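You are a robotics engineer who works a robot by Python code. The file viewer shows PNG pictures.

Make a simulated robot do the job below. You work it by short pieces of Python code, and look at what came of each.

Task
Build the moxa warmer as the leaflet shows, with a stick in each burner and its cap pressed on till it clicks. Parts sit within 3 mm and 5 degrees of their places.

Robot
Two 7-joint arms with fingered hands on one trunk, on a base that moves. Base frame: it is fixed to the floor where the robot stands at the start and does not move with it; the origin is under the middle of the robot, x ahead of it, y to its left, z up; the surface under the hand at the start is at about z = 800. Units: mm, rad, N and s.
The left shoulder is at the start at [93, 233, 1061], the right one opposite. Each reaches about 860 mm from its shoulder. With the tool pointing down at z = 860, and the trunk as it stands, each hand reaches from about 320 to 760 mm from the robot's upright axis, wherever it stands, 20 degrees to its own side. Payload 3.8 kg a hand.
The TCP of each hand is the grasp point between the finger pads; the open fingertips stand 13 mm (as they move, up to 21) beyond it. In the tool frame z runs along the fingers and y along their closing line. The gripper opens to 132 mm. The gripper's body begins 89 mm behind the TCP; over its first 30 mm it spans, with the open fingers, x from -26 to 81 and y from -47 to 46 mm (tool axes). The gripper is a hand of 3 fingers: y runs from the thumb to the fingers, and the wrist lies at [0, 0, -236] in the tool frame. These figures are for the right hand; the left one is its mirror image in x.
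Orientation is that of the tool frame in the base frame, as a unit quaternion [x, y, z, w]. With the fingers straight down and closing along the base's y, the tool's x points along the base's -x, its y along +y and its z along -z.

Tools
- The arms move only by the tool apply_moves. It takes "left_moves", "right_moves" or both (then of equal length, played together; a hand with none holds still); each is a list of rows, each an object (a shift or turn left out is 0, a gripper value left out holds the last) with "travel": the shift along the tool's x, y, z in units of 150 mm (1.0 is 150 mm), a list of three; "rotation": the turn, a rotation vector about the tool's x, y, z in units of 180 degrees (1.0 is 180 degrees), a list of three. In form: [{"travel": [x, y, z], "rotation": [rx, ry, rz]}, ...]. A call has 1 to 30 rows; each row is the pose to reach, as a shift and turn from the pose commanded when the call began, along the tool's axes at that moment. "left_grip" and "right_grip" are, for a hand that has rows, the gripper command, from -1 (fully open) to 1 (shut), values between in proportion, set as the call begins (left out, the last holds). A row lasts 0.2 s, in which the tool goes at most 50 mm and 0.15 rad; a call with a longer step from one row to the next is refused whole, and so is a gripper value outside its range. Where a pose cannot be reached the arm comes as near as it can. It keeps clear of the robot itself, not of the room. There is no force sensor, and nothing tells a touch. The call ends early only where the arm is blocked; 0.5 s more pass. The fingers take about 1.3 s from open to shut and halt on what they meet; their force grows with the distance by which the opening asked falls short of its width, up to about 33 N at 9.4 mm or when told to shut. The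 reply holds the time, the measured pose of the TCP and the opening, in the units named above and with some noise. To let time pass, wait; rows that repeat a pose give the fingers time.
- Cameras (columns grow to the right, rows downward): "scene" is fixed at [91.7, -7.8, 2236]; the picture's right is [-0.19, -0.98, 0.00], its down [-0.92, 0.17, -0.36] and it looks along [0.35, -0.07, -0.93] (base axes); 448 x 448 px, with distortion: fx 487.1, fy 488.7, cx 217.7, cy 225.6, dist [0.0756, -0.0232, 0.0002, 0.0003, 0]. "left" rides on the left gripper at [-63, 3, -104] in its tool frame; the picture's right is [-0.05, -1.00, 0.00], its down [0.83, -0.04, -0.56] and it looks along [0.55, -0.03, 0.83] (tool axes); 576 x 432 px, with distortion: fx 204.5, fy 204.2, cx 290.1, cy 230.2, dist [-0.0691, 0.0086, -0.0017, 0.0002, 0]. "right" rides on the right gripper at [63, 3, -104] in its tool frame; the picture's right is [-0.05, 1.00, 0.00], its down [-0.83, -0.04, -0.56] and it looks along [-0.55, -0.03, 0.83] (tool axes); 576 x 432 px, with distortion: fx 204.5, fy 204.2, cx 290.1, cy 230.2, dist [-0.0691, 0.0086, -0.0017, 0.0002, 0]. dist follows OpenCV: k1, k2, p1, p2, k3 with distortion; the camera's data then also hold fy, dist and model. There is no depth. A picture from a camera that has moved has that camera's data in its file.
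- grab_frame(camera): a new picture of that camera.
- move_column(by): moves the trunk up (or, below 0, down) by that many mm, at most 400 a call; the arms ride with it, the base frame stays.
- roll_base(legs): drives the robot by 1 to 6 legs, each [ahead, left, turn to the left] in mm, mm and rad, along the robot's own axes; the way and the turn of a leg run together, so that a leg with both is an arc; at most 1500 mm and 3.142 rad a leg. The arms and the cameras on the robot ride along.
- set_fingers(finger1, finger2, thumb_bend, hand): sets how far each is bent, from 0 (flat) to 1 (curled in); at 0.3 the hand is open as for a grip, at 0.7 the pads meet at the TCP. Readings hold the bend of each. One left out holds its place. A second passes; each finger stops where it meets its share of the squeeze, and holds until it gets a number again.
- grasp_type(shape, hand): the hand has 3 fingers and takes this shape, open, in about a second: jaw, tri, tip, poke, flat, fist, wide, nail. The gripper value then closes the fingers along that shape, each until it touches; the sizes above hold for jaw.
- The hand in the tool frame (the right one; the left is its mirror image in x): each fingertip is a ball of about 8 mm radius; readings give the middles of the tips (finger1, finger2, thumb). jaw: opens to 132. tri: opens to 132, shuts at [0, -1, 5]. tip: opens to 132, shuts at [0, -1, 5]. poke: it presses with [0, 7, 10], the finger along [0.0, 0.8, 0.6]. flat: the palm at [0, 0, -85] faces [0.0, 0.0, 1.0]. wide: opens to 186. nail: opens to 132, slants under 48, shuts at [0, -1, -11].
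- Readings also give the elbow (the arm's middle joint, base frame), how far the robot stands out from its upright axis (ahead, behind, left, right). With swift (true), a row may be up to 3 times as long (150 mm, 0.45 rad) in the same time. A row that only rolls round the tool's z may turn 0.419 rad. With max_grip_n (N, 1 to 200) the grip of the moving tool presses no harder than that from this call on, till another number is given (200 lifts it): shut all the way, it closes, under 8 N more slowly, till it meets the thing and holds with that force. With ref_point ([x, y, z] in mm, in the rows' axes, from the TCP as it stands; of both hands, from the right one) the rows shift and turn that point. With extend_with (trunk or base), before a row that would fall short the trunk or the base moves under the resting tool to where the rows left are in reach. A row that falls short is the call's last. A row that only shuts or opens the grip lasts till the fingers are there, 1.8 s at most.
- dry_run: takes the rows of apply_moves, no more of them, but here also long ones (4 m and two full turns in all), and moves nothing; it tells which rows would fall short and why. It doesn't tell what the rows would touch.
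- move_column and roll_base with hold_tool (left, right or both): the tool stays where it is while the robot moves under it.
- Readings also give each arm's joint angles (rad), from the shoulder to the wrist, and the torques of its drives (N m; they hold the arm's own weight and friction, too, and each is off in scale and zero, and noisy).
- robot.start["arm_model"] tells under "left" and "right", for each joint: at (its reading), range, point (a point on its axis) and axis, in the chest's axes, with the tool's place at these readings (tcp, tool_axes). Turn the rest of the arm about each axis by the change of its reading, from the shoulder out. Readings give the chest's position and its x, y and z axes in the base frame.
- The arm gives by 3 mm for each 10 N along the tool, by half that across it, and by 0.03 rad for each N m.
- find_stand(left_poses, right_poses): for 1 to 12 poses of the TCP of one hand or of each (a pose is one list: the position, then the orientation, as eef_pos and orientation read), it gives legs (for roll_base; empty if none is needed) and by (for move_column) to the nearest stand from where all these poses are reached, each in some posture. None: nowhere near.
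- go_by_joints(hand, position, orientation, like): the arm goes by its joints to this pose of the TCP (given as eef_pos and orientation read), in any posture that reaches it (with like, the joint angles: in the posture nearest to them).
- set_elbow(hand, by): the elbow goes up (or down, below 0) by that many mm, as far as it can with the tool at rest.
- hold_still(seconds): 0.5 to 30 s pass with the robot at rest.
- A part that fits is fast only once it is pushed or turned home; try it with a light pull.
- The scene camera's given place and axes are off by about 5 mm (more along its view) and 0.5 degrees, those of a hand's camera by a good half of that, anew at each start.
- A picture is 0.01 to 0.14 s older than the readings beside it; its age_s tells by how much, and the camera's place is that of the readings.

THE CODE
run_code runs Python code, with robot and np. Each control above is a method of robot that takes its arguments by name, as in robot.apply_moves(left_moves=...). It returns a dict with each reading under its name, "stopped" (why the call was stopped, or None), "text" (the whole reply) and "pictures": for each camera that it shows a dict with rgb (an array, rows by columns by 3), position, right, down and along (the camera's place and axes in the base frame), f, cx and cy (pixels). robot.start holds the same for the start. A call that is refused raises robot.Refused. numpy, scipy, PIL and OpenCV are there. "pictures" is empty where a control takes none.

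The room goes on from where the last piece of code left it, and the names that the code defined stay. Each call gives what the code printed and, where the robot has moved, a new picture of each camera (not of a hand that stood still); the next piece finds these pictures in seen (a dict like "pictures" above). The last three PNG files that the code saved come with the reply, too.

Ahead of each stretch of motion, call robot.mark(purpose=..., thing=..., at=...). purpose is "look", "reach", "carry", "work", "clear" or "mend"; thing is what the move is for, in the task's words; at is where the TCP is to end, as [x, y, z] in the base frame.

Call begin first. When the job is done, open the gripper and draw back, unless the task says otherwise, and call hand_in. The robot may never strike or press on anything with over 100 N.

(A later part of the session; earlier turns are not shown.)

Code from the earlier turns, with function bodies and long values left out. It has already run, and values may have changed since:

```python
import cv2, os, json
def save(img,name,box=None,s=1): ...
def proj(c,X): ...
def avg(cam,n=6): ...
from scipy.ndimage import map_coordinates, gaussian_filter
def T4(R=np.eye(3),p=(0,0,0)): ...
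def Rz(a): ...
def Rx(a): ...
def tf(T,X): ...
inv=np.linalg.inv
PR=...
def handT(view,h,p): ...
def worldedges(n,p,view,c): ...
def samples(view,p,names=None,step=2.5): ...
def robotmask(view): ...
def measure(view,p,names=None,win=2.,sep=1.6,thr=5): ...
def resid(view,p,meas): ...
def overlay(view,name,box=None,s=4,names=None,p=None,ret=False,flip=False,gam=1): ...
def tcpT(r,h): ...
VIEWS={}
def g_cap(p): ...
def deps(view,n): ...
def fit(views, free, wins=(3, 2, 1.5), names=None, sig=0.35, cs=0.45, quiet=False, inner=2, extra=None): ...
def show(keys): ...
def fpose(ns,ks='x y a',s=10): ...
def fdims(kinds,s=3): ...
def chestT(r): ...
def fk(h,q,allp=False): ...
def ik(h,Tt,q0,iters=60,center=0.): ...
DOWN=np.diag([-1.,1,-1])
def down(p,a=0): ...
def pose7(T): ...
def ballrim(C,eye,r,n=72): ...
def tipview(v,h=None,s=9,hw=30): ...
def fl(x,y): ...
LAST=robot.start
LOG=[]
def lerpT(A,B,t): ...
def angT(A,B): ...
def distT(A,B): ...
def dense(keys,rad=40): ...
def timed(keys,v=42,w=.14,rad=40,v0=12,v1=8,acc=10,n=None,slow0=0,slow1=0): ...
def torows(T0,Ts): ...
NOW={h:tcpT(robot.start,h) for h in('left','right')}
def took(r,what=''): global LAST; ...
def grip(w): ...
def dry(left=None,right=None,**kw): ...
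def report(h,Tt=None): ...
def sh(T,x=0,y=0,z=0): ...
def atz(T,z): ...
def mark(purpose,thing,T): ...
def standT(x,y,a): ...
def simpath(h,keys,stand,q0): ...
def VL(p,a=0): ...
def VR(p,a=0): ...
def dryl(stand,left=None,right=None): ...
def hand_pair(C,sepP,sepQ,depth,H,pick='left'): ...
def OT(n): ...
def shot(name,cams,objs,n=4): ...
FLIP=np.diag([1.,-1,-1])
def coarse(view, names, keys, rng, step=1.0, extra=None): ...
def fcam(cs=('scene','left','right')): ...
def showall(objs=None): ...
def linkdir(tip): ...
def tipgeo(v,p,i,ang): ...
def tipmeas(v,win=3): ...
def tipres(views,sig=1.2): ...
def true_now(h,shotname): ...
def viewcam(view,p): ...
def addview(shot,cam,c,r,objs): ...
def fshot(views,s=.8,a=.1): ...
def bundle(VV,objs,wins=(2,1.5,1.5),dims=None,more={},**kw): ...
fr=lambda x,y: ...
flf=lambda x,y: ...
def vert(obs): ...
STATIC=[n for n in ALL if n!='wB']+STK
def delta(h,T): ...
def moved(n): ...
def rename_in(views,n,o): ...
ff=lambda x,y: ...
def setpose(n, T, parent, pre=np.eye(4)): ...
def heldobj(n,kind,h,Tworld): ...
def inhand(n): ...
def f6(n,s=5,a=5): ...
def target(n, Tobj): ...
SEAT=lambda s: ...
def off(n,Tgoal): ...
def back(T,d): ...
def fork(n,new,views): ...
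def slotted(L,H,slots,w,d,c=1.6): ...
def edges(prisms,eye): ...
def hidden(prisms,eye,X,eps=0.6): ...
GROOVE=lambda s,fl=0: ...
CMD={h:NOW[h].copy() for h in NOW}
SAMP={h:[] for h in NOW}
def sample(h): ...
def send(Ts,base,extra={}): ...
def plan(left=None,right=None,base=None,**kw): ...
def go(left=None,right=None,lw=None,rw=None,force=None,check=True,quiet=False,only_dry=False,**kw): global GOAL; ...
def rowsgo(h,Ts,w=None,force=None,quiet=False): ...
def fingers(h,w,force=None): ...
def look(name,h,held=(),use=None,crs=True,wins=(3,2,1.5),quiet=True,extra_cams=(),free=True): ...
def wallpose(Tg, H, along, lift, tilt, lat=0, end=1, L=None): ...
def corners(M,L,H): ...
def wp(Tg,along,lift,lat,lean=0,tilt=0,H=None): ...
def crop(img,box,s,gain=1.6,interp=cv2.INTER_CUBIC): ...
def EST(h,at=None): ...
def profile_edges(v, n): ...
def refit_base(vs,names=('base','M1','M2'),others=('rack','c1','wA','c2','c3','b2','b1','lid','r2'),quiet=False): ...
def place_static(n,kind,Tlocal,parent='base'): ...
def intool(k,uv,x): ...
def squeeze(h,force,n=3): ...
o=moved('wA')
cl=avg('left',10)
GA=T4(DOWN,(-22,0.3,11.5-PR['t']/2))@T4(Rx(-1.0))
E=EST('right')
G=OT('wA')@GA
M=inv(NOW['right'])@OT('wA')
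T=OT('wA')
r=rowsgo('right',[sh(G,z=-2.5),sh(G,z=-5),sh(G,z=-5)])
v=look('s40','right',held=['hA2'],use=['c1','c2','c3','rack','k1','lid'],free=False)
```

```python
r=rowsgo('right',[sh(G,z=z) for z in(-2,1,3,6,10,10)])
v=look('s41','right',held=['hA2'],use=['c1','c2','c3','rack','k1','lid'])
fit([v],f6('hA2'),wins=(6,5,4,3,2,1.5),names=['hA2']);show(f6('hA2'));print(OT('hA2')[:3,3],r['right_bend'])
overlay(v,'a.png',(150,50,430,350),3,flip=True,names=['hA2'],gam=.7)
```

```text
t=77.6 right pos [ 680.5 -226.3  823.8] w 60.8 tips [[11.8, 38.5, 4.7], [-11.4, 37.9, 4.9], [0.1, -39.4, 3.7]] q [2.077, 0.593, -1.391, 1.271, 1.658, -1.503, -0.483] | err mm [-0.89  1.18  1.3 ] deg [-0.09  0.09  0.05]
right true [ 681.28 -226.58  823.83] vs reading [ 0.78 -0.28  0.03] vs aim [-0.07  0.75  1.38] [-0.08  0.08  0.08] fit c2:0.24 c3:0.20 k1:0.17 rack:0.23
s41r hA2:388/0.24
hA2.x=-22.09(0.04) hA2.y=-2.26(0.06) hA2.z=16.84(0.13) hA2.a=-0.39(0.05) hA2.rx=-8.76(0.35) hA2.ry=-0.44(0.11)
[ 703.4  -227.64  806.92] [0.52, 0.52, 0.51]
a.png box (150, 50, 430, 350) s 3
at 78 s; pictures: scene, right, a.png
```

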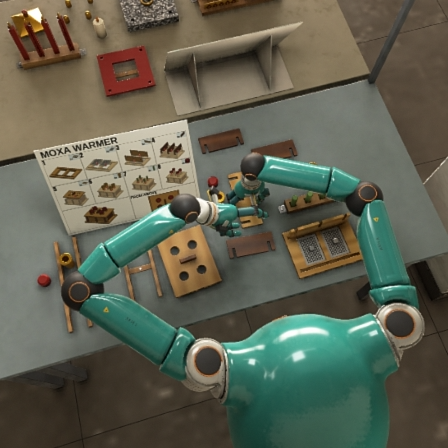

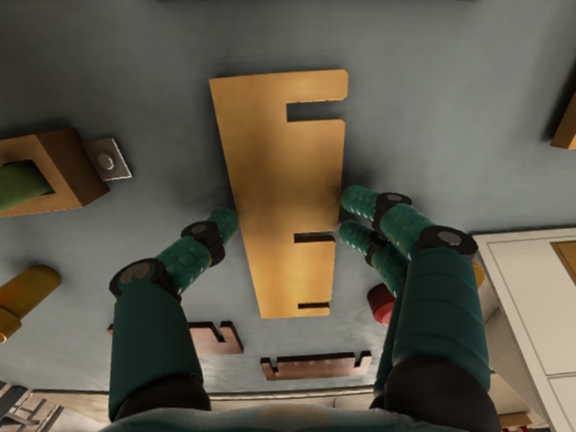

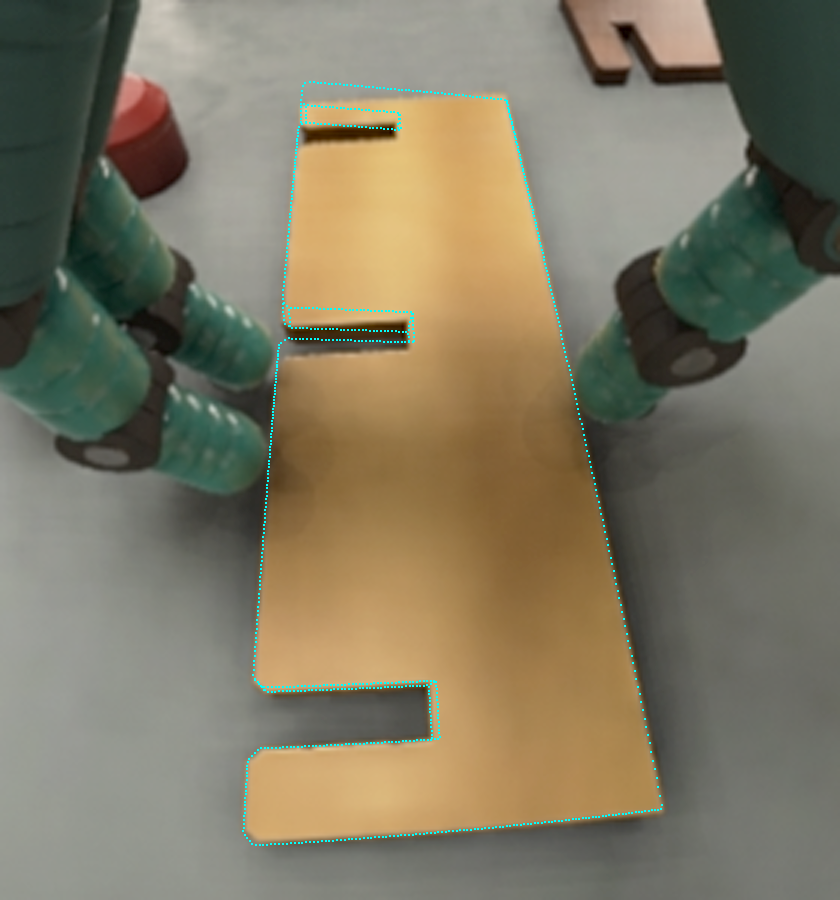

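```python
def tipzoom(k,n,s=9):
    v=VIEWS[k];h=v['cam'];c=viewcam(v,PR);T=handT(v,h,PR);ims=[]
    for i in(0,2):
        tip=np.array(v['r'][h+'_fingertips'][i]);C=tf(T,tip);u=proj(c,C).round().astype(int);box=np.array([u[0]-20,u[1]-18,u[0]+20,u[1]+18])
        o=cv2.resize(c['rgb'][box[1]:box[3],box[0]:box[2]],None,fx=s,fy=s,interpolation=cv2.INTER_CUBIC);o=(255*(o/255.)**.6).astype(np.uint8)
        for q in proj(c,ballrim(C,c['position'],8)):
            q=((q-box[:2]+.5)*s-.5).round().astype(int);cv2.circle(o,tuple(map(int,q)),1,(255,0,255),-1)
        ims.append(o)
    o=np.concatenate(ims,1);cv2.putText(o,k,(5,20),0,.7,(255,255,255),2);return o
rows_=[np.concatenate([tipzoom(a,0,8),tipzoom(b,0,8)],1) for a,b in(('s2l','s20l'),('s35r','s39r'),('s40r','s41r'))]
save(np.concatenate(rows_,0),'a.png')
save(np.concatenate([crop(VIEWS['s21r']['c']['rgb'],(275,290,345,335),10,1.5),crop(VIEWS['s22l']['c']['rgb'],(275,250,345,295),10,1.5)],1),'b.png')
```

```text
at 78 s; pictures: a.png, b.png
```

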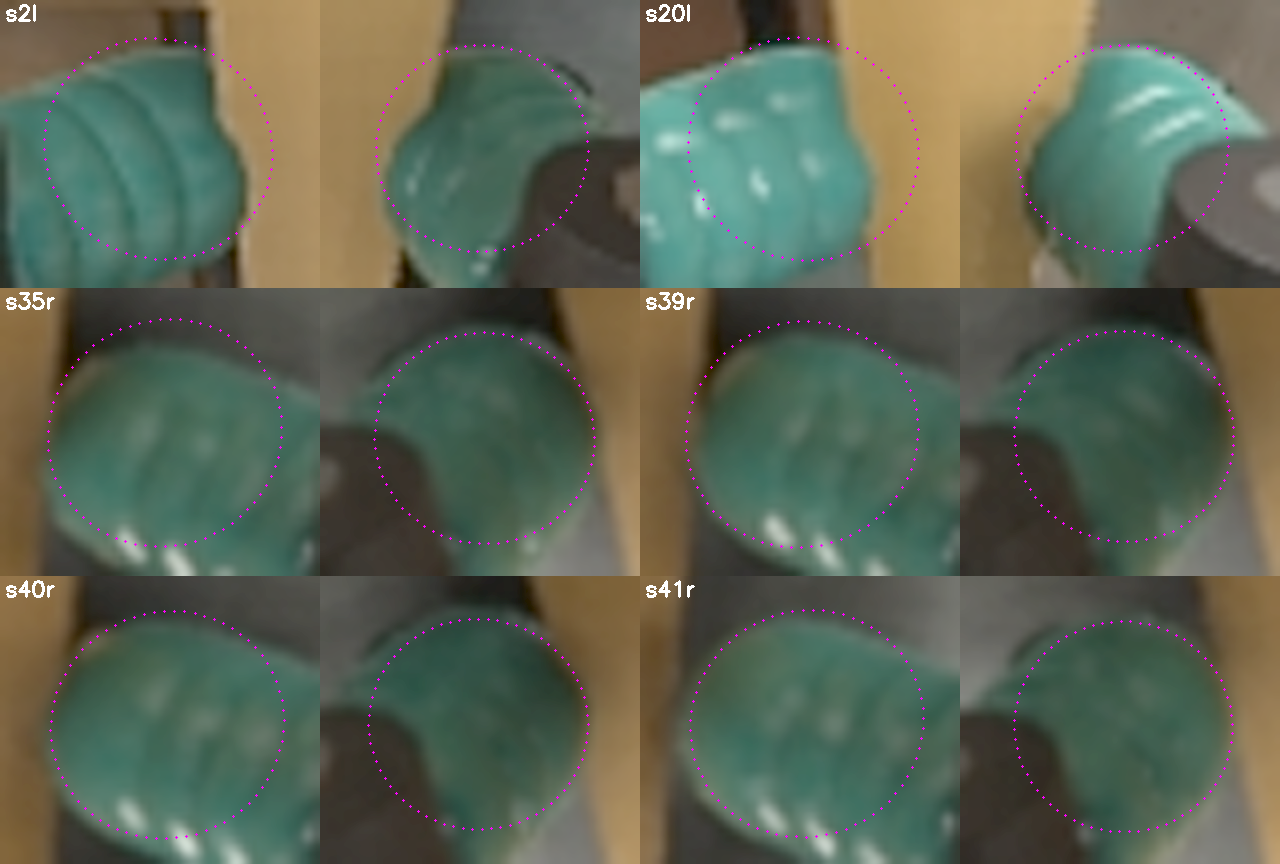

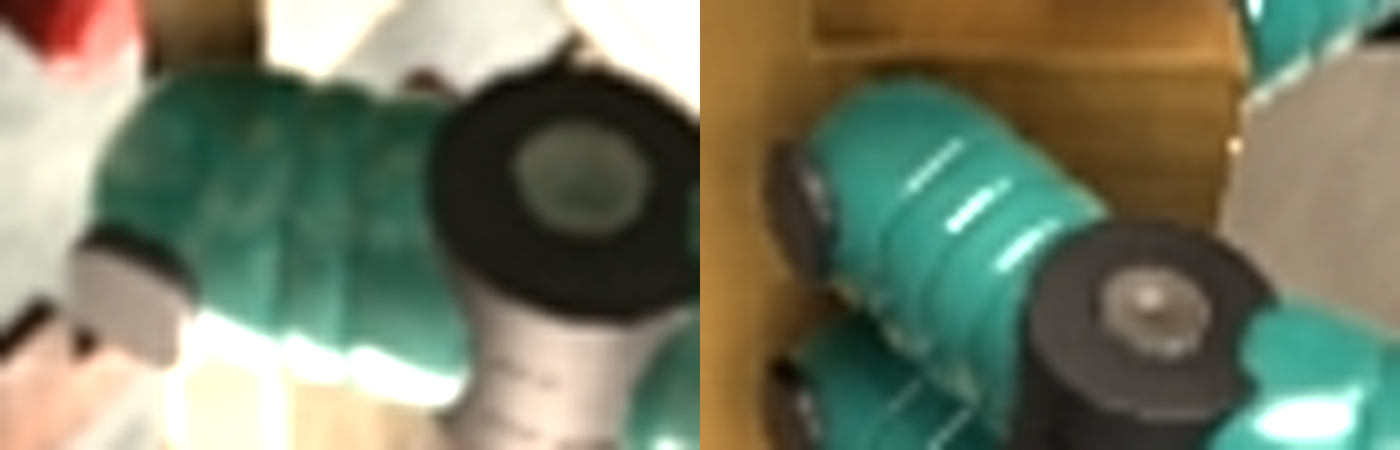

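```python
o=moved('wA');rename_in([v for k,v in VIEWS.items()],'wA',o);STATIC.append('wA')
v=VIEWS['s41r'];v['objs']=list(STATIC);PR['wA.y']-=1.2
fit([v],fpose(['wA']),wins=(4,3,2,1.5),names=['wA']);show(fpose(['wA']))
GA=T4(DOWN,(0,0.4,13.8-PR['t']/2))@T4(Rx(-.55))
G=OT('wA')@GA
mark('mend','second long wall',G)
E=EST('right')
r=rowsgo('right',[lerpT(E,sh(G,z=9),.3),lerpT(E,sh(G,z=9),.8),sh(G,z=7),sh(G,z=3.5),sh(G,z=1),G],w=73)
v=look('s42','right',use=['c1','c2','c3','rack','k1','lid','wA'])
M=inv(NOW['right'])@OT('wA');print(M[:3,3]);delta('right',G);print([x[1]['right_joint torques'] for x in LOG[-2:]])
```

```text
s41r wA:431/0.15
wA.x=703.31(0.03) wA.y=-226.91(0.04) wA.a=2.64(0.04)
t=79.2 right pos [ 703.7 -227.8  813.3] w 71.3 tips [[11.1, 43.8, 4.6], [-12.2, 43.7, 5.4], [0.3, -45.4, 4.3]] q [2.065, 0.546, -1.389, 1.141, 1.644, -1.499, -0.571] | err mm [ 0.4  -1.29 -1.5 ] deg [ 0.36  0.11 -0.24]
right true [ 703.33 -227.4   814.49] vs reading [-0.37  0.4   1.19] vs aim [-0.02 -0.53  0.02] [ 0.39  0.2  -0.22] fit c2:0.27 c3:0.20 k1:0.22 rack:0.19 wA:0.14
[-0.03  0.32  9.52]
right to go: mm [-0.03  0.89  0.32] deg [-0.43 -0.17  0.22]
[[14.03, 6.78, 5.39, -1.15, -0.07, 0.02, 0.07], [14.6, 6.68, 5.05, -1.49, -0.01, -0.13, -0.03]]
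at 79 s; pictures: scene, right
```

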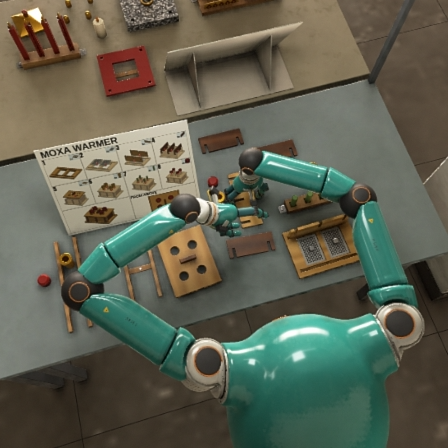

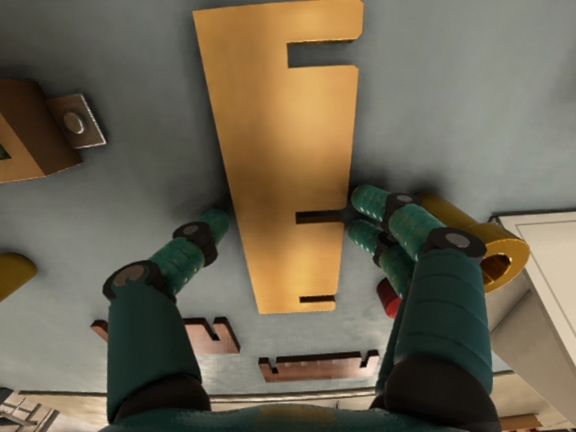

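```python
T=OT('wA');r=squeeze('right',6,7)
STATIC.remove('wA');heldobj('hA3','long','right',T)
v=look('s43','right',held=['hA3'],use=['c1','c2','c3','rack','k1','lid'],free=False)
fit([v],f6('hA3'),wins=(4,3,2,1.5),names=['hA3']);show(f6('hA3'));print(OT('hA3')[:3,3],r['right_bend'],r['right_joint torques'])
save(np.concatenate([tipzoom('s40r',0,8),tipzoom('s43r',0,8)],1),'a.png')
```

```text
t=81.3 right pos [ 703.7 -227.6  813.8] w 61.0 tips [[11.9, 39.0, 5.1], [-12.4, 38.8, 5.3], [0.2, -40.3, 4.1]] q [2.065, 0.546, -1.389, 1.141, 1.646, -1.501, -0.571]
right true [ 703.25 -227.16  814.9 ] vs reading [-0.45  0.44  1.1 ] vs aim [-0.1   0.21  0.46] [-0.02 -0.01  0.02] fit c2:0.24 c3:0.20 rack:0.19
s43r hA3:445/0.10
hA3.x=0.05(0.03) hA3.y=-0.74(0.04) hA3.z=10.16(0.06) hA3.a=0.08(0.03) hA3.rx=-0.16(0.20) hA3.ry=-0.08(0.06)
[ 703.2  -227.74  804.73] [0.51, 0.51, 0.52] [14.19, 6.74, 4.17, -1.19, -0.03, -0.05, -0.02]
at 81 s; pictures: scene, right, a.png
```

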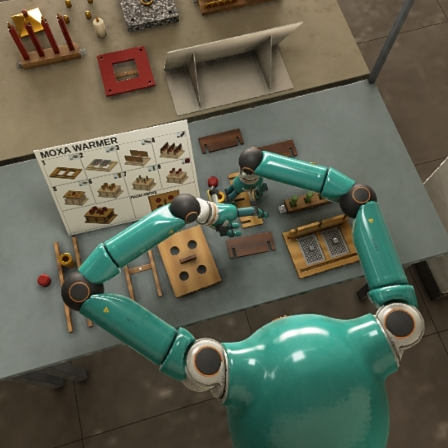

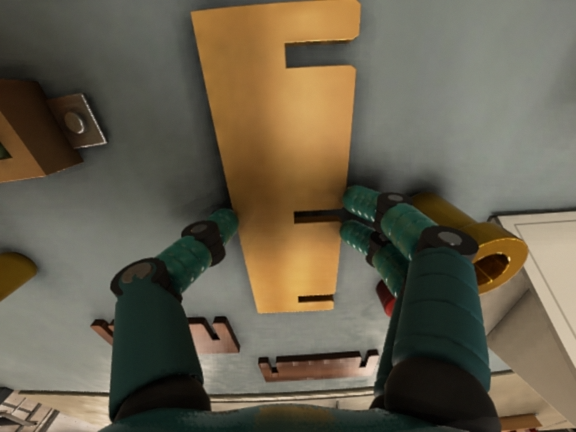

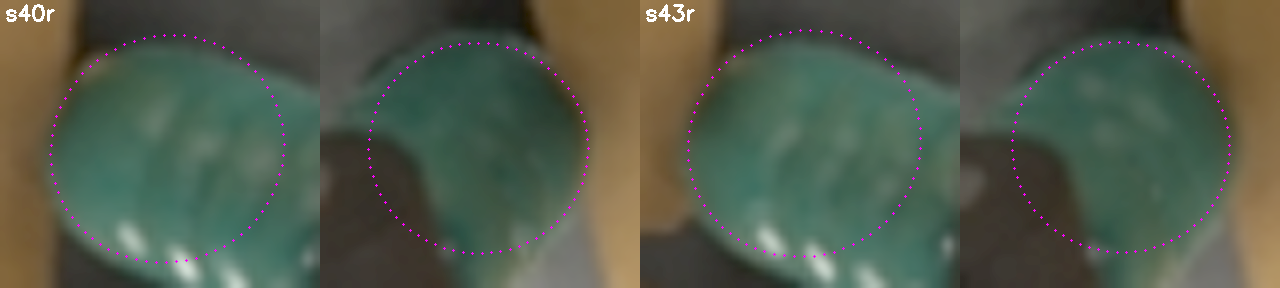

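```python
r=rowsgo('right',[sh(G,z=z) for z in(1,3,6.5)])
v=look('s44','right',held=['hA3'],use=['c1','c2','c3','rack','k1','lid'])
coarse(v,['hA3'],['hA3.z','hA3.rx','hA3.y'],[8,8,3],[.5,1,1])
fit([v],f6('hA3'),wins=(4,3,2,1.5),names=['hA3']);show(f6('hA3'));print(OT('hA3')[:3,3],r['right_bend'])
overlay(v,'a.png',(150,0,430,350),2.5,flip=True,names=['hA3'],gam=.7)
```

```text
t=82.4 right pos [ 702.3 -225.4  820.1] w 48.9 tips [[12.1, 32.1, 5.3], [-12.0, 31.7, 5.9], [-0.2, -30.5, 2.7]] q [2.077, 0.543, -1.388, 1.143, 1.642, -1.513, -0.56] | err mm [-1.    1.11 -1.2 ] deg [-0.2  -0.36 -0.24]
right true [ 702.63 -225.45  820.9 ] vs reading [ 0.33 -0.05  0.8 ] vs aim [-0.66  1.05 -0.39] [-0.23 -0.26 -0.18] fit c2:0.19 c3:0.22 rack:0.19
coarse {'hA3.z': np.float64(6.0), 'hA3.rx': np.float64(0.0), 'hA3.y': np.float64(-1.0)} score 21.0 median 7.4
s44r hA3:467/0.10
hA3.x=-0.44(0.03) hA3.y=-1.90(0.04) hA3.z=16.14(0.06) hA3.a=-0.06(0.03) hA3.rx=-0.75(0.21) hA3.ry=0.29(0.06)
[ 703.22 -227.24  804.76] [0.56, 0.56, 0.55]
a.png box (150, 0, 430, 350) s 2.5
at 82 s; pictures: scene, right, a.png
```

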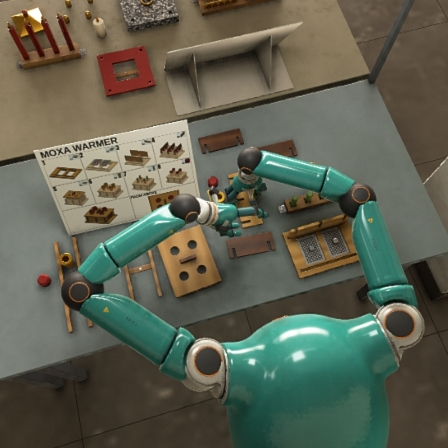

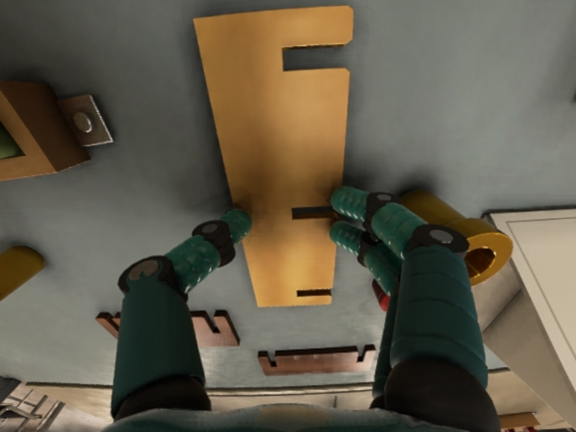

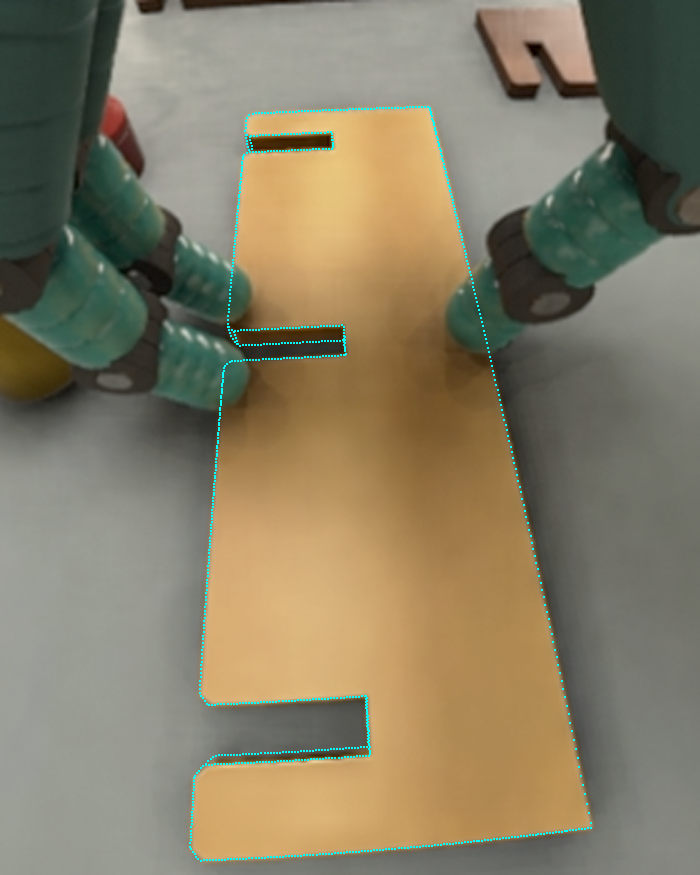

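```python
o=moved('wA');rename_in([v for k,v in VIEWS.items()],'wA',o);STATIC.append('wA')
v=VIEWS['s44r'];v['objs']=list(STATIC);fit([v],fpose(['wA']),wins=(4,3,2,1.5),names=['wA']);show(fpose(['wA']))
def tableedge(k,ys):
    c=viewcam(VIEWS[k],PR);out=[]
    for y in ys:
        xs=np.arange(-15,15,.2)+368-(y+230)*.08;u=proj(c,np.stack([xs,np.full_like(xs,y),np.full_like(xs,PR['tz'])],1)).astype(np.float32)
        if u.min()<3 or u[:,0].max()>572 or u[:,1].max()>428: continue
        g=cv2.remap(c['rgb'].astype(np.float32),u[None,:,0],u[None,:,1],cv2.INTER_CUBIC)[0];d=np.gradient(gaussian_filter(g[:,1]+g[:,2],2));out.append((y,xs[d.argmax()]))
    return np.array(out)
for k in('s5r','s4r','s20r','s0l'):
    e=tableedge(k,np.arange(-340,-90,10.));p=np.polyfit(e[:,0]+230,e[:,1],1);print(k,len(e),p,np.degrees(np.arctan(-p[0])),np.std(e[:,1]-np.polyval(p,e[:,0]+230)))
N=standT(30,-190,0);RB=standT(108.4,-236.8,.17)
qR=simpath('right',[N@inv(RB)@sh(NOW['right'],z=60),down([548,-254,860],90),down([548,-254,814],90),down([450,-250,814],45),down([345,-155,814],0),down([637,-227,814],2),down([317,-250,814],4),down([346,-250,810],4),VR([440,-190,950]),down([490,-350,900],6),down([505,-507,870],6)],N,LAST['right_joint angles'])
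qL=simpath('left',[N@inv(RB)@NOW['left'],VL([470,20,1000]),VL([490,-170,980]),down([446,-419,900],96),down([446,-419,845],96),down([345,-155,814],0),down([620,-252,814],0),VL([420,-190,950])],N,LAST['left_joint angles'])
```

```text
s44r wA:467/0.15
wA.x=703.29(0.02) wA.y=-227.21(0.04) wA.a=2.77(0.03)
s5r 12 [  0.04 355.32] -2.2626074156952263 4.9230177067631224
s4r 24 [ -0.07 366.94] 3.9729366809594238 4.437171679355795
s20r 25 [ -0.08 367.89] 4.649237941159239 1.02474251925507
s0l 25 [ -0.09 368.69] 5.014203344965108 2.9923469564360747
right [ 548. -254.  860.] err 0.0 marg 0.41 [ 2.07  0.88 -1.34  1.68  1.69 -1.56 -1.88] elbow [ 428. -528. 1096.]
right [ 548. -254.  814.] err 0.0 marg 0.48 [ 2.01  0.86 -1.38  1.69  1.62 -1.49 -1.88] elbow [ 431. -528. 1073.]
right [ 450. -250.  814.] err 0.0 marg 0.45 [ 2.02  0.93 -1.4   2.06  1.61 -1.46 -0.78] elbow [ 423. -546. 1083.]
right [ 345. -155.  814.] err 0.0 marg 0.36 [ 2.12  0.59 -1.41  2.15  1.61 -1.44  0.45] elbow [ 447. -434. 1087.]
right [ 637. -227.  814.] err 0.0 marg 0.43 [ 2.06  0.64 -1.43  1.17  1.67 -1.49 -0.63] elbow [ 446. -456. 1072.]
right [ 317. -250.  814.] err 0.0 marg 0.04 [ 2.08  0.87 -1.42  2.48  1.58 -1.42  0.42] elbow [ 430. -523. 1094.]
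right [ 346. -250.  810.] err 0.0 marg 0.12 [ 2.06  0.9  -1.43  2.4   1.58 -1.42  0.31] elbow [ 427. -534. 1092.]
right [ 440. -190.  950.] err 0.0 marg 0.13 [ 1.83  1.26 -1.01  2.22  1.89 -0.91 -0.21] elbow [ 362. -643. 1078.]
right [ 490. -350.  900.] err 0.0 marg 0.34 [ 2.04  1.23 -1.24  2.02  1.79 -1.61 -0.42] elbow [ 372. -624. 1117.]
right [ 505. -507.  870.] err 0.0 marg 0.41 [ 1.87  1.6  -1.26  1.97  1.76 -1.52 -0.87] elbow [ 279. -702. 1116.]
left [ 470.   20. 1000.] err 0.0 marg 0.43 [ 1.8   1.81 -1.06  1.97 -0.62  1.19 -1.02] elbow [ 218.  344. 1134.]
left [ 490. -170.  980.] err 0.0 marg 0.46 [ 1.97  1.29 -1.12  2.02 -1.04  0.95 -0.45] elbow [ 358.  262. 1108.]
left [ 446. -419.  900.] err 0.0 marg 0.43 [ 2.47  0.07 -1.48  1.04 -1.19  1.5   1.57] elbow [ 387. -126. 1147.]
left [ 446. -419.  845.] err 0.0 marg 0.45 [ 2.38  0.05 -1.54  1.07 -1.25  1.41  1.59] elbow [ 394. -127. 1119.]
left [ 345. -155.  814.] err 0.0 marg 0.17 [ 2.19  0.82 -1.53  2.34 -1.52  1.32  0.41] elbow [ 432.  122. 1122.]
left [ 620. -252.  814.] err 0.0 marg 0.30 [ 2.16  0.38 -1.52  0.96 -1.38  1.45 -0.54] elbow [ 442.  -13. 1080.]
left [ 420. -190.  950.] err 0.0 marg 0.22 [ 1.92  1.31 -1.11  2.29 -1.25  0.83 -0.17] elbow [ 354.  268. 1099.]
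at 82 s; pictures: none, as the robot has not moved
```

```python
def edge_x(y): return 368-.08*(y+230)
def roll(x,y,a=0.):
    r0=LAST['robot x, y, heading'];B0=standT(r0[0],r0[1],np.degrees(r0[2]));M=inv(B0)@standT(x,y,a);th=np.radians(a)-r0[2]
    d=M[:2,3]
    if abs(th)>.02:   # an arc: way and turn run together
        V=np.array([[np.sin(th),-(1-np.cos(th))],[1-np.cos(th),np.sin(th)]])/th;d=np.linalg.solve(V,d)
    else: th=0.
    old={h:tcpT(LAST,h) for h in NOW}
    r=took(robot.roll_base(legs=[[float(d[0]),float(d[1]),float(th)]]),'roll')
    r1=r['robot x, y, heading'];D=standT(r1[0],r1[1],np.degrees(r1[2]))@inv(B0)
    for h in NOW:
        CMD[h]=NOW[h].copy();SAMP[h]=[];sample(h)
    print('robot at',r1,'stands out',r['stands out']);report('left');report('right');return r
def hookT(n,xoff,thumb_on_top,yaw,H):
    # fingertips at table level, one finger in a slot's mouth
    R=FLIP if thumb_on_top else DOWN
    return OT(n)@T4(Rz(yaw)@R,(xoff,0,13.5-PR['t']/2))@T4(Rx(-.55))
Nn=standT(15,-190,0)
G=hookT('c1',43,True,0,PR['cH']);print(G)
pre=RB@inv(Nn)
mark('reach','near cross wall',sh(G,z=80))
E=EST('right')
r=go(right=[atz(E,885),pre@atz(G,895)],left=[pre@VL([470,20,1000])],rw=72,lw=34,rad=30,v0=8)
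r=roll(15,-190)
```

```text
[[   0.01   -1.     -0.01  548.33]
 [  -1.     -0.01   -0.   -255.24]
 [   0.      0.01   -1.    814.5 ]
 [   0.      0.      0.      1.  ]]
rows 15
t=85.9 left pos [562.6 -26.4 998.9] w 35.0 tips [[-12.0, 25.0, 5.0], [11.9, 23.9, 4.6], [0.1, -26.2, 3.3]] q [1.827, 1.772, -1.084, 1.922, -0.632, 1.211, -1.031] | err mm [-0.17 -0.95 -1.1 ] deg [-0.18 -0.21 -0.08]
t=85.9 right pos [ 641.  -300.5  895.3] w 71.2 tips [[12.0, 42.9, 4.4], [-12.2, 44.5, 5.3], [0.1, -44.4, 3.7]] q [2.103, 0.866, -1.269, 1.595, 1.723, -1.651, -1.939] | err mm [-0.92 -0.04  0.3 ] deg [ 0.   -0.23 -0.16]
robot at [18.1, -194.1, 0.008] stands out [605.0, 280.0, 604.0, 392.0]
t=87.4 left pos [ 469.3   21.6 1000.4] w 35.0 tips [[-12.0, 25.0, 5.0], [11.9, 23.9, 4.6], [0.1, -26.2, 3.3]] q [1.827, 1.772, -1.084, 1.922, -0.632, 1.211, -1.03]
t=87.4 right pos [ 548.  -254.3  895. ] w 71.3 tips [[12.0, 42.9, 4.4], [-12.2, 44.5, 5.3], [0.1, -44.4, 3.7]] q [2.105, 0.866, -1.269, 1.593, 1.723, -1.653, -1.939]
at 87 s; pictures: scene, right, left
```

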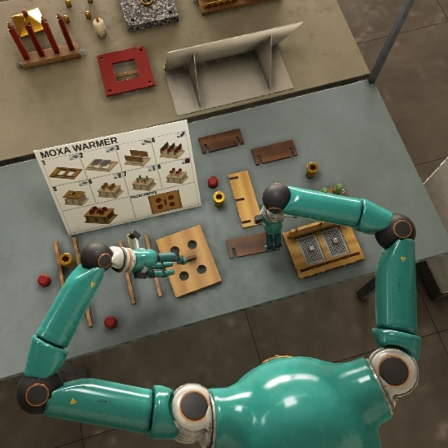

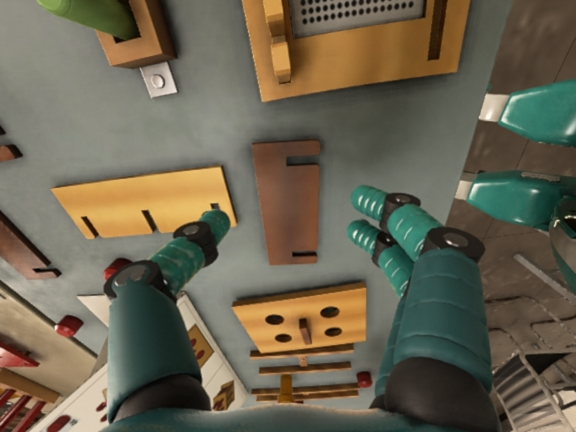

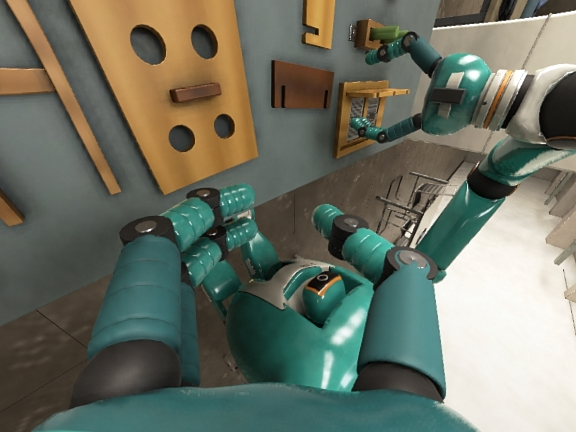

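```python
vs=look('s45','right',use=['c1','wA','rack','lid','r2','base'],extra_cams=['left'])
refit_base(vs);fit(vs,fpose(['c1']),wins=(3,2,1.5),names=['c1']);show(fpose(['c1']))
for h,v in zip(('right','left'),vs): NOW[h]=handT(v,h,PR);sample(h)
fit(vs,{'W1.'+k:(None,2) for k in('x','y','z','a','rx','ry')},wins=(3,2,1.5),names=['W1']);off('W1',GROOVE(-1))
G=hookT('c1',43,True,0,PR['cH'])@T4(p=(0,.5,0))
mark('reach','near cross wall',G)
r=go(right=[G],v=30,v1=5)
def hook(h,H,deep,inter=.3):
    y=H/2+7.9-inter
    b=lambda y:float(.3+(74.4-y)/166)
    keep=dict(NOW)
    r=took(robot.set_fingers(finger1=b(y-.5-(2.85 if deep==1 else 0)),finger2=b(y-.5-(2.85 if deep==2 else 0)),thumb_bend=b(y+.5-1.0),hand=h),'fingers');NOW.update(keep);report(h);print(r[h+'_bend']);return r
v=look('s46','right',use=['c1','wA','rack','lid','base'])
print((inv(NOW['right'])@OT('c1'))[:3,3]);delta('right',G)
```

```text
right true [ 546.27 -255.04  895.61] vs reading [-1.73 -0.74  0.61] vs aim [-1.73 -0.74  0.61] [ 0.02 -0.07 -0.04] fit base:0.12 c1:0.39 lid:0.20 r2:0.19 rack:0.19 wA:0.82
left true [ 469.06   20.75 1000.74] vs reading [-0.24 -0.85  0.34] vs aim [-0.24 -0.85  0.34] [0.14 0.04 0.12] fit base:0.20 c1:0.18 lid:0.25 r2:0.12 rack:0.20 wA:0.20
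base.x=502.19(0.12) base.y=-428.38(0.07) base.a=96.53(0.04)
s45r c1:245/0.20
s45l c1:146/0.19
c1.x=547.71(0.09) c1.y=-212.32(0.07) c1.a=-89.49(0.11)
s45r W1:112/0.22
s45l W1:115/0.35
W1 vs goal: mm [-0.21 -0.17 -0.01] deg [0.34 0.01 0.55]
rows 5
t=88.7 right pos [ 546.1 -254.3  814.8] w 71.3 tips [[12.0, 42.9, 4.4], [-12.2, 44.5, 5.3], [0.1, -44.4, 3.7]] q [1.969, 0.838, -1.312, 1.627, 1.6, -1.541, -1.922] | err mm [-1.49  1.03  0.29] deg [-0.08 -0.15 -0.02]
right true [ 545.12 -255.05  814.8 ] vs reading [-0.98 -0.75  0.  ] vs aim [-2.47  0.27  0.3 ] [-0.2  -0.21 -0.09] fit base:0.10 c1:0.30 lid:0.23 rack:0.59 wA:0.62
[-42.74  -2.96   9.67]
right to go: mm [ 2.47 -0.27 -0.3 ] deg [0.2  0.21 0.09]
at 89 s; pictures: scene, right
```

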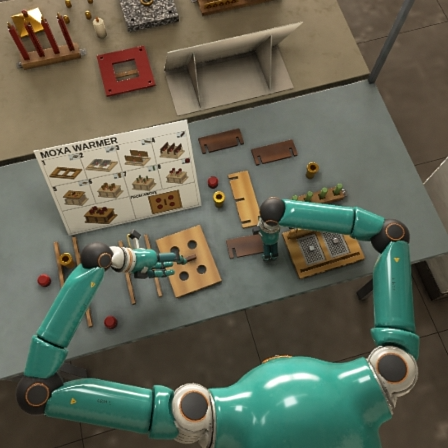

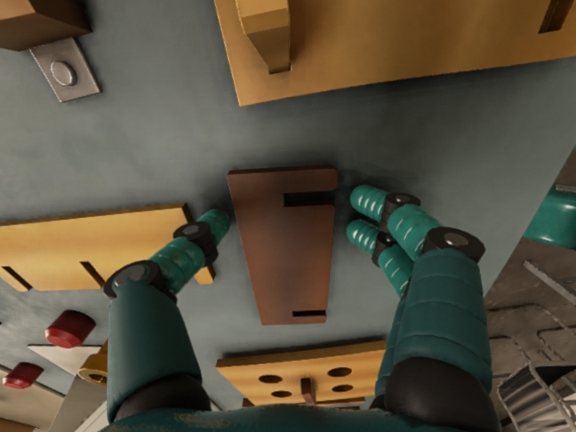

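```python
T=OT('c1');r=hook('right',PR['cH'],1)
o=moved('c1');rename_in(list(VIEWS.values()),'c1',o)
v=look('s47','right',use=['rack','lid','base'],free=False)
fit([v],fpose(['wA']),wins=(4,3,2,1.5),names=['wA']);show(fpose(['wA']))
coarse(v,['c1'],['c1.x','c1.y'],4,.5);fit([v],fpose(['c1']),wins=(3,2,1.5),names=['c1']);M=inv(NOW['right'])@OT('c1');print(M)
overlay(v,'a.png',(170,150,420,340),4,names=['c1'],gam=.7)
```

```text
t=89.5 right pos [ 546.1 -254.2  814.7] w 60.3 tips [[11.9, 35.4, 6.2], [-11.9, 38.5, 4.8], [0.2, -39.1, 4.4]] q [1.969, 0.84, -1.312, 1.627, 1.6, -1.541, -1.922]
[0.54, 0.52, 0.52]
right true [ 545.06 -255.08  814.78] vs reading [-1.04 -0.88  0.08] vs aim [-0.18  0.   -0.01] [ 0.03  0.01 -0.05] fit base:0.13 lid:0.20 rack:0.36
s47r wA:289/0.15
wA.x=703.22(0.08) wA.y=-228.09(0.05) wA.a=2.76(0.06)
coarse {'c1.x': np.float64(-1.5), 'c1.y': np.float64(0.0)} score 15.9 median 6.6
s47r c1:295/0.19
[[  1.     0.01   0.   -42.91]
 [  0.01  -1.     0.01  -1.71]
 [  0.    -0.01  -1.     9.68]
 [  0.     0.     0.     1.  ]]
a.png box (170, 150, 420, 340) s 4
at 90 s; pictures: scene, right, a.png
```

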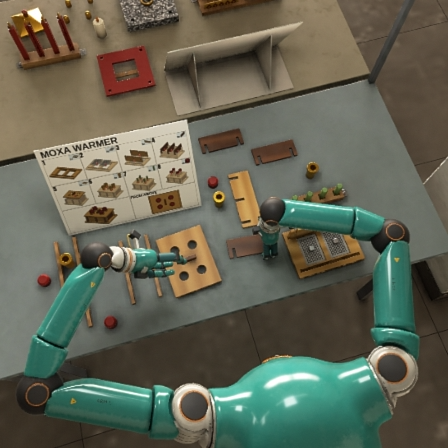

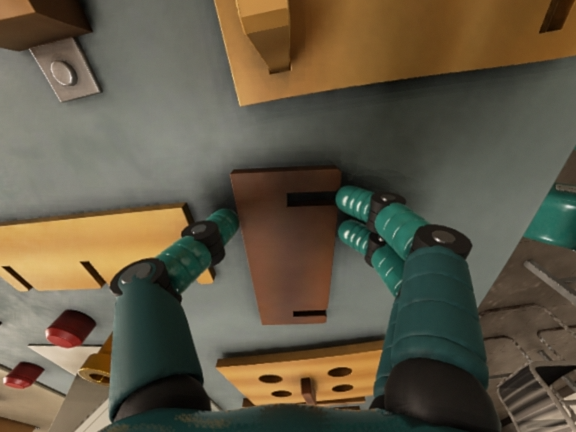

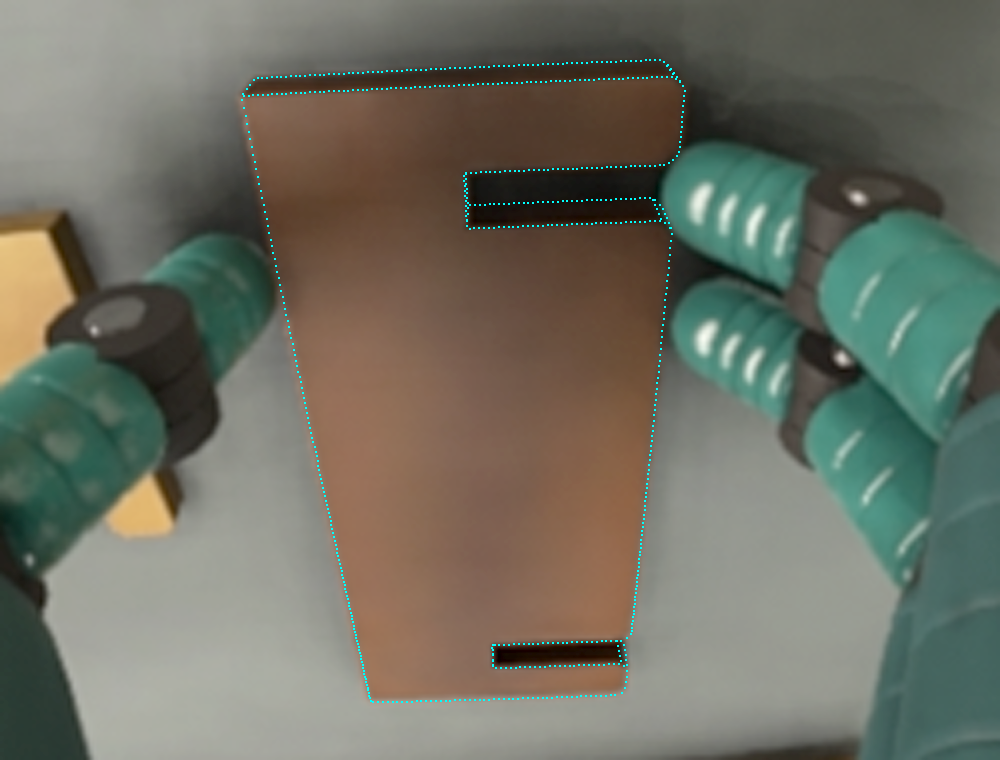

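```python
def hook(h,H,deep,inter=.3):
    y=H/2+7.9-inter
    b=lambda y:float(.526+(38.2-y)/166)
    keep=dict(NOW)
    r=took(robot.set_fingers(finger1=b(y-1-(2.85 if deep==1 else 0)),finger2=b(y-1-(2.85 if deep==2 else 0)),thumb_bend=b(y+1-.9),hand=h),'fingers');NOW.update(keep);report(h);print(r[h+'_bend']);return r
r=hook('right',PR['cH'],1)
def slideT(x,y,a,z=13.5): return T4(Rz(a)@DOWN,(x,y,PR['tz']+z))@T4(Rx(-.55))
yc=-152;Pk=slideT(edge_x(yc)+20-43,yc-3.4,4.6)
mark('carry','near cross wall',Pk)
o=moved('c1');rename_in(list(VIEWS.values()),'c1',o)
r=go(right=[slideT(490,-250,85),slideT(440,-225,40),slideT(400,-172,10),Pk],v=22,w=.1,v0=6,v1=6,acc=5,rad=30)
def guess(n,T):
    PR[n+'.x'],PR[n+'.y']=T[:2,3];PR[n+'.a']=np.degrees(np.arctan2(T[1,0],T[0,0]))
guess('c1',Pk@M)
v=look('s48','right',use=['rack','lid','base','wA','r2'],free=False)
coarse(v,['c1'],['c1.x','c1.y','c1.a'],[6,6,6],1);fit([v],fpose(['c1']),wins=(3,2,1.5),names=['c1']);show(fpose(['c1']));print(inv(NOW['right'])@OT('c1'),'centre inside edge by',PR['c1.x']-edge_x(PR['c1.y']))
overlay(v,'a.png',(170,120,420,360),3.5,names=['c1'],gam=.7)
```

```text
t=90.5 right pos [ 546.2 -254.3  815. ] w 56.0 tips [[12.1, 33.2, 4.6], [-12.1, 37.1, 4.6], [-0.6, -37.2, 3.9]] q [1.969, 0.84, -1.312, 1.627, 1.6, -1.541, -1.922]
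[0.55, 0.52, 0.54]
rows 20
t=95.0 right pos [ 342.4 -156.   813.7] w 53.3 tips [[13.2, 30.2, 5.3], [-11.9, 36.6, 5.5], [-0.6, -37.2, 3.9]] q [2.049, 0.595, -1.347, 2.133, 1.567, -1.51, 0.337] | err mm [ 3.64 -0.6  -0.8 ] deg [ 0.15 -0.24 -0.13]
right true [ 341.46 -156.05  812.94] vs reading [-0.94 -0.05 -0.76] vs aim [ 2.71 -0.66 -1.56] [ 0.14 -0.19 -0.14] fit base:0.15 lid:0.29 r2:0.14 wA:0.27
coarse {'c1.x': np.float64(2.0), 'c1.y': np.float64(-2.0), 'c1.a': np.float64(-2.0)} score 7.8 median 3.1
s48r c1:172/0.51
c1.x=383.56(0.08) c1.y=-155.59(0.09) c1.a=-178.15(0.11)
[[  1.     0.05  -0.   -41.98]
 [  0.05  -1.     0.01  -2.91]
 [ -0.    -0.01  -1.     8.09]
 [  0.     0.     0.     1.  ]] centre inside edge by 21.514473451570097
a.png box (170, 120, 420, 360) s 3.5
at 95 s; pictures: scene, right, a.png
```

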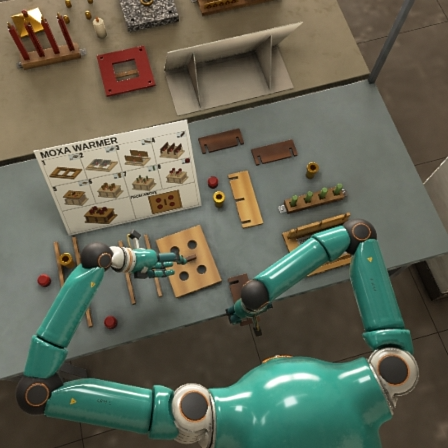

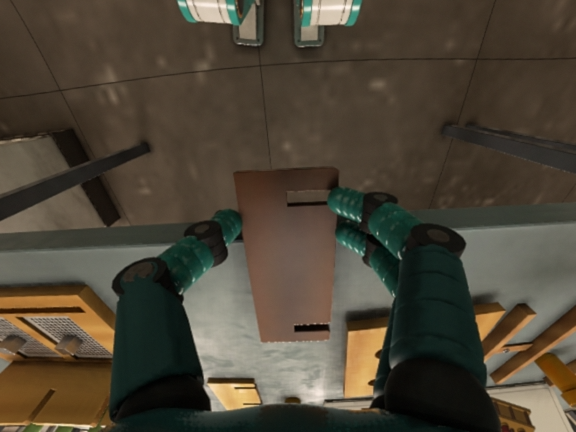

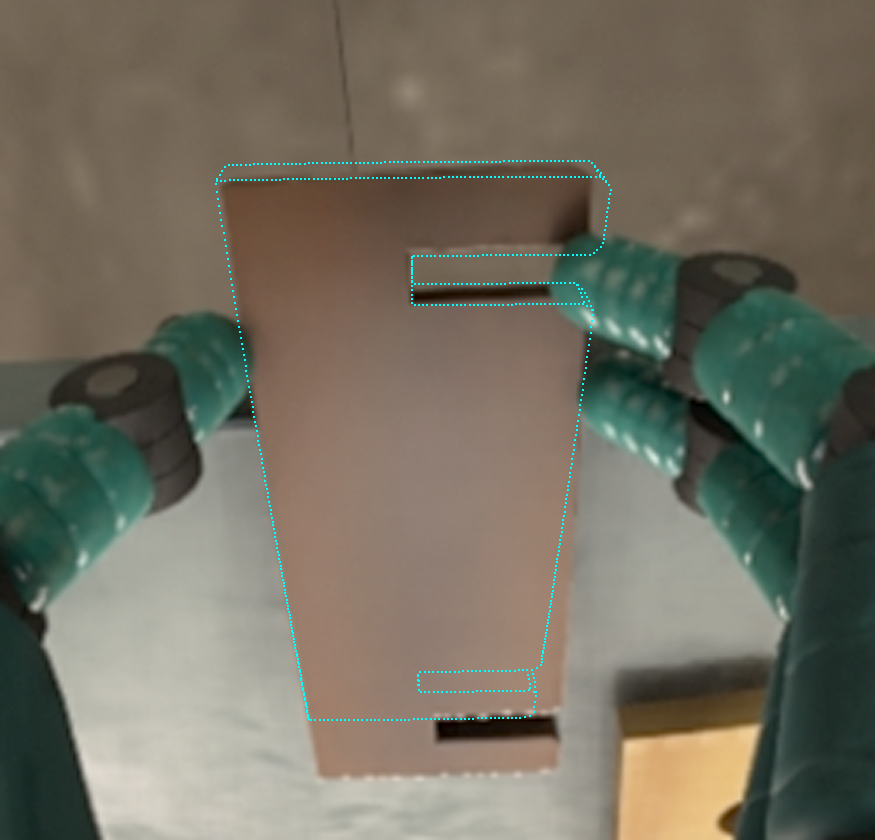

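```python
coarse(v,['c1'],['c1.x','c1.y','c1.a','c1.ry','c1.z'],[4,4,4,16,8],[2,2,2,2,2])
fit([v],f6('c1'),wins=(5,4,3,2,1.5),names=['c1']);show(f6('c1'));print(inv(NOW['right'])@OT('c1'),'centre inside edge by',PR['c1.x']-edge_x(PR['c1.y']))
overlay(v,'a.png',(170,120,420,360),3.5,names=['c1'],gam=.7)
cl=avg('left',6);save(cl['rgb'],'b.png',(230,110,400,250),6)
```

```text
coarse {'c1.x': np.float64(2.0), 'c1.y': np.float64(2.0), 'c1.a': np.float64(2.0), 'c1.ry': np.float64(10.0), 'c1.z': np.float64(4.0)} score 14.3 median 3.2
s48r c1:305/0.26
c1.x=385.13(0.11) c1.y=-154.12(0.07) c1.z=4.22(0.17) c1.a=-175.93(0.10) c1.rx=-0.44(0.36) c1.ry=9.00(0.14)
[[  0.99   0.01   0.15 -43.67]
 [  0.01  -1.     0.01  -1.52]
 [  0.15  -0.    -0.99   3.89]
 [  0.     0.     0.     1.  ]] centre inside edge by 23.196619534530157
a.png box (170, 120, 420, 360) s 3.5
at 95 s; pictures: a.png, b.png
```

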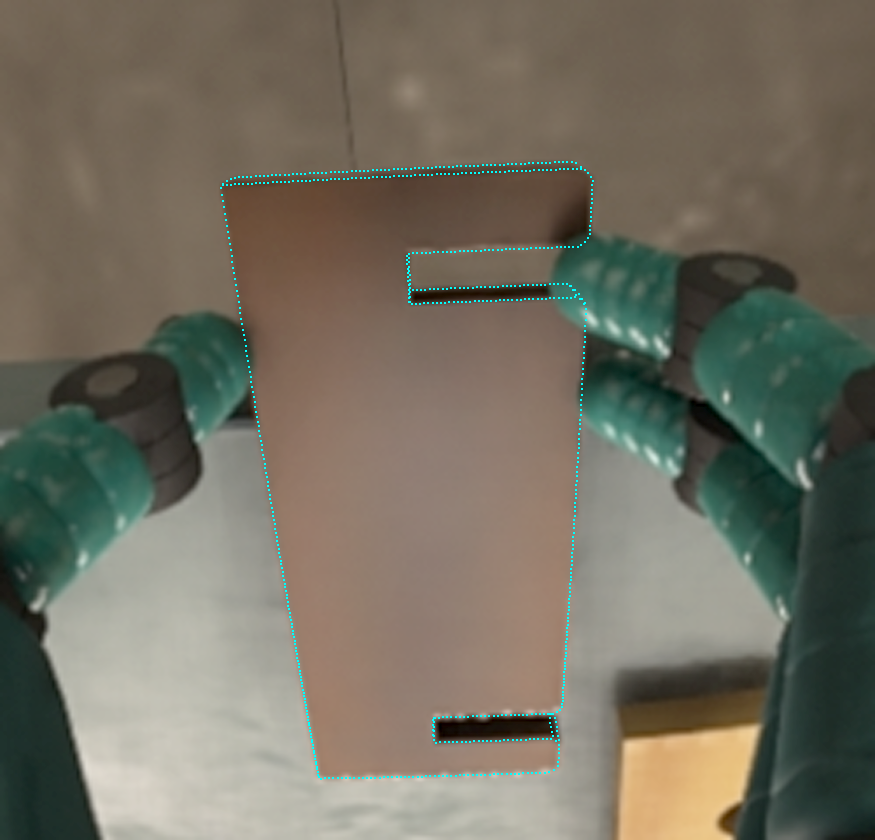

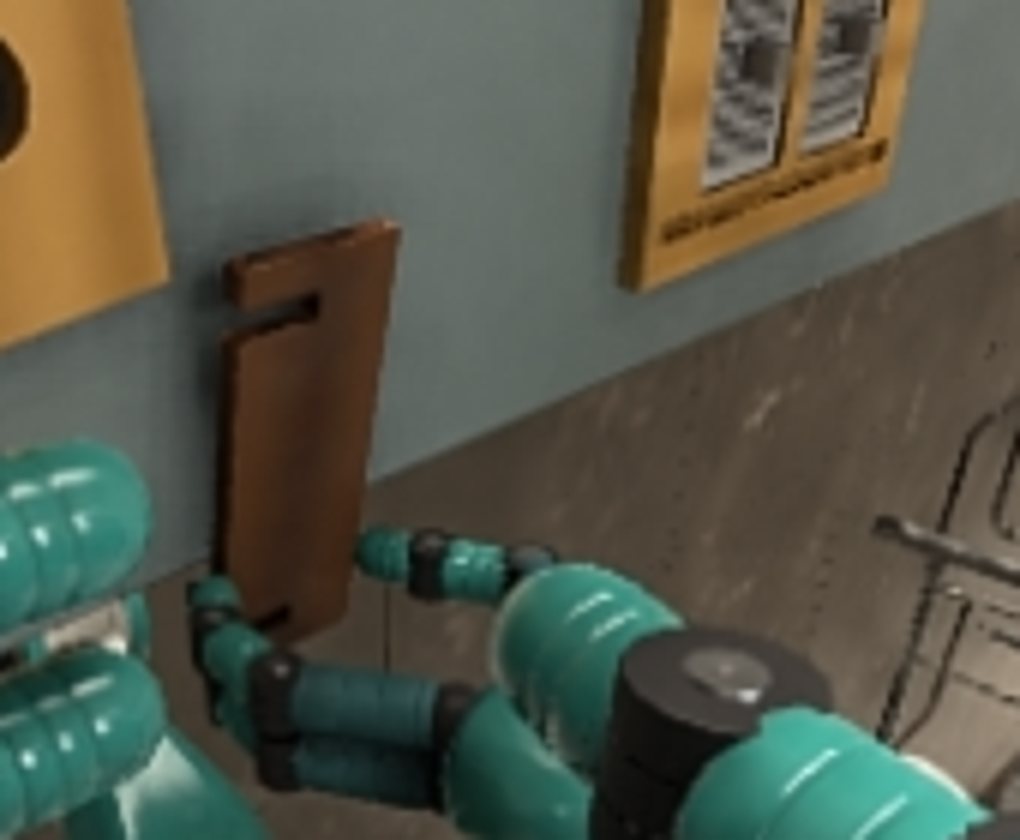

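```python
mark('clear','near cross wall',sh(NOW['right'],z=30))
E=EST('right');d=NOW['right'][2,3]-E[2,3]
r=rowsgo('right',[sh(E,z=1.5),sh(E,z=3.2)],quiet=True)
r=fingers('right',74)
PR['c1.z']=PR['c1.rx']=PR['c1.ry']=0.
G=hookT('wA',-12,False,0,PR['lH'])@T4(p=(0,1,0))
mark('reach','second long wall',G)
go(right=[sh(E,z=55),sh(G,z=65),sh(G,z=16),G],only_dry=True)
v=look('s49','right',use=['rack','lid','base','wA','r2'])
coarse(v,['c1'],['c1.x','c1.y','c1.a'],[6,6,6],1);fit([v],fpose(['c1']),wins=(3,2,1.5),names=['c1']);show(fpose(['c1']));print('centre inside edge by',PR['c1.x']-edge_x(PR['c1.y']))
```

```text
t=96.6 right pos [ 341.4 -156.4  815.8] w 74.0 tips [[11.9, 45.8, 6.2], [-12.0, 44.2, 4.7], [-0.4, -45.7, 3.6]] q [2.054, 0.593, -1.34, 2.131, 1.576, -1.513, 0.337]
14 every row is in reach
right fingertips at the last pose, as now bent (base frame): [[680.0, -182.0, 808.0], [704.0, -182.0, 809.0], [696.0, -274.0, 809.0]]
right true [ 340.62 -155.07  816.3 ] vs reading [-0.78  1.33  0.5 ] vs aim [ 1.86  0.33 -1.41] [ 0.13 -0.14 -0.06] fit base:0.18 lid:0.26 r2:0.14 wA:0.22
coarse {'c1.x': np.float64(-1.0), 'c1.y': np.float64(3.0), 'c1.a': np.float64(1.0)} score 16.0 median 5.4
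s49r c1:324/0.23
c1.x=384.55(0.04) c1.y=-151.58(0.07) c1.a=-174.43(0.08)
centre inside edge by 22.8211959506707
at 97 s; pictures: scene, right
```

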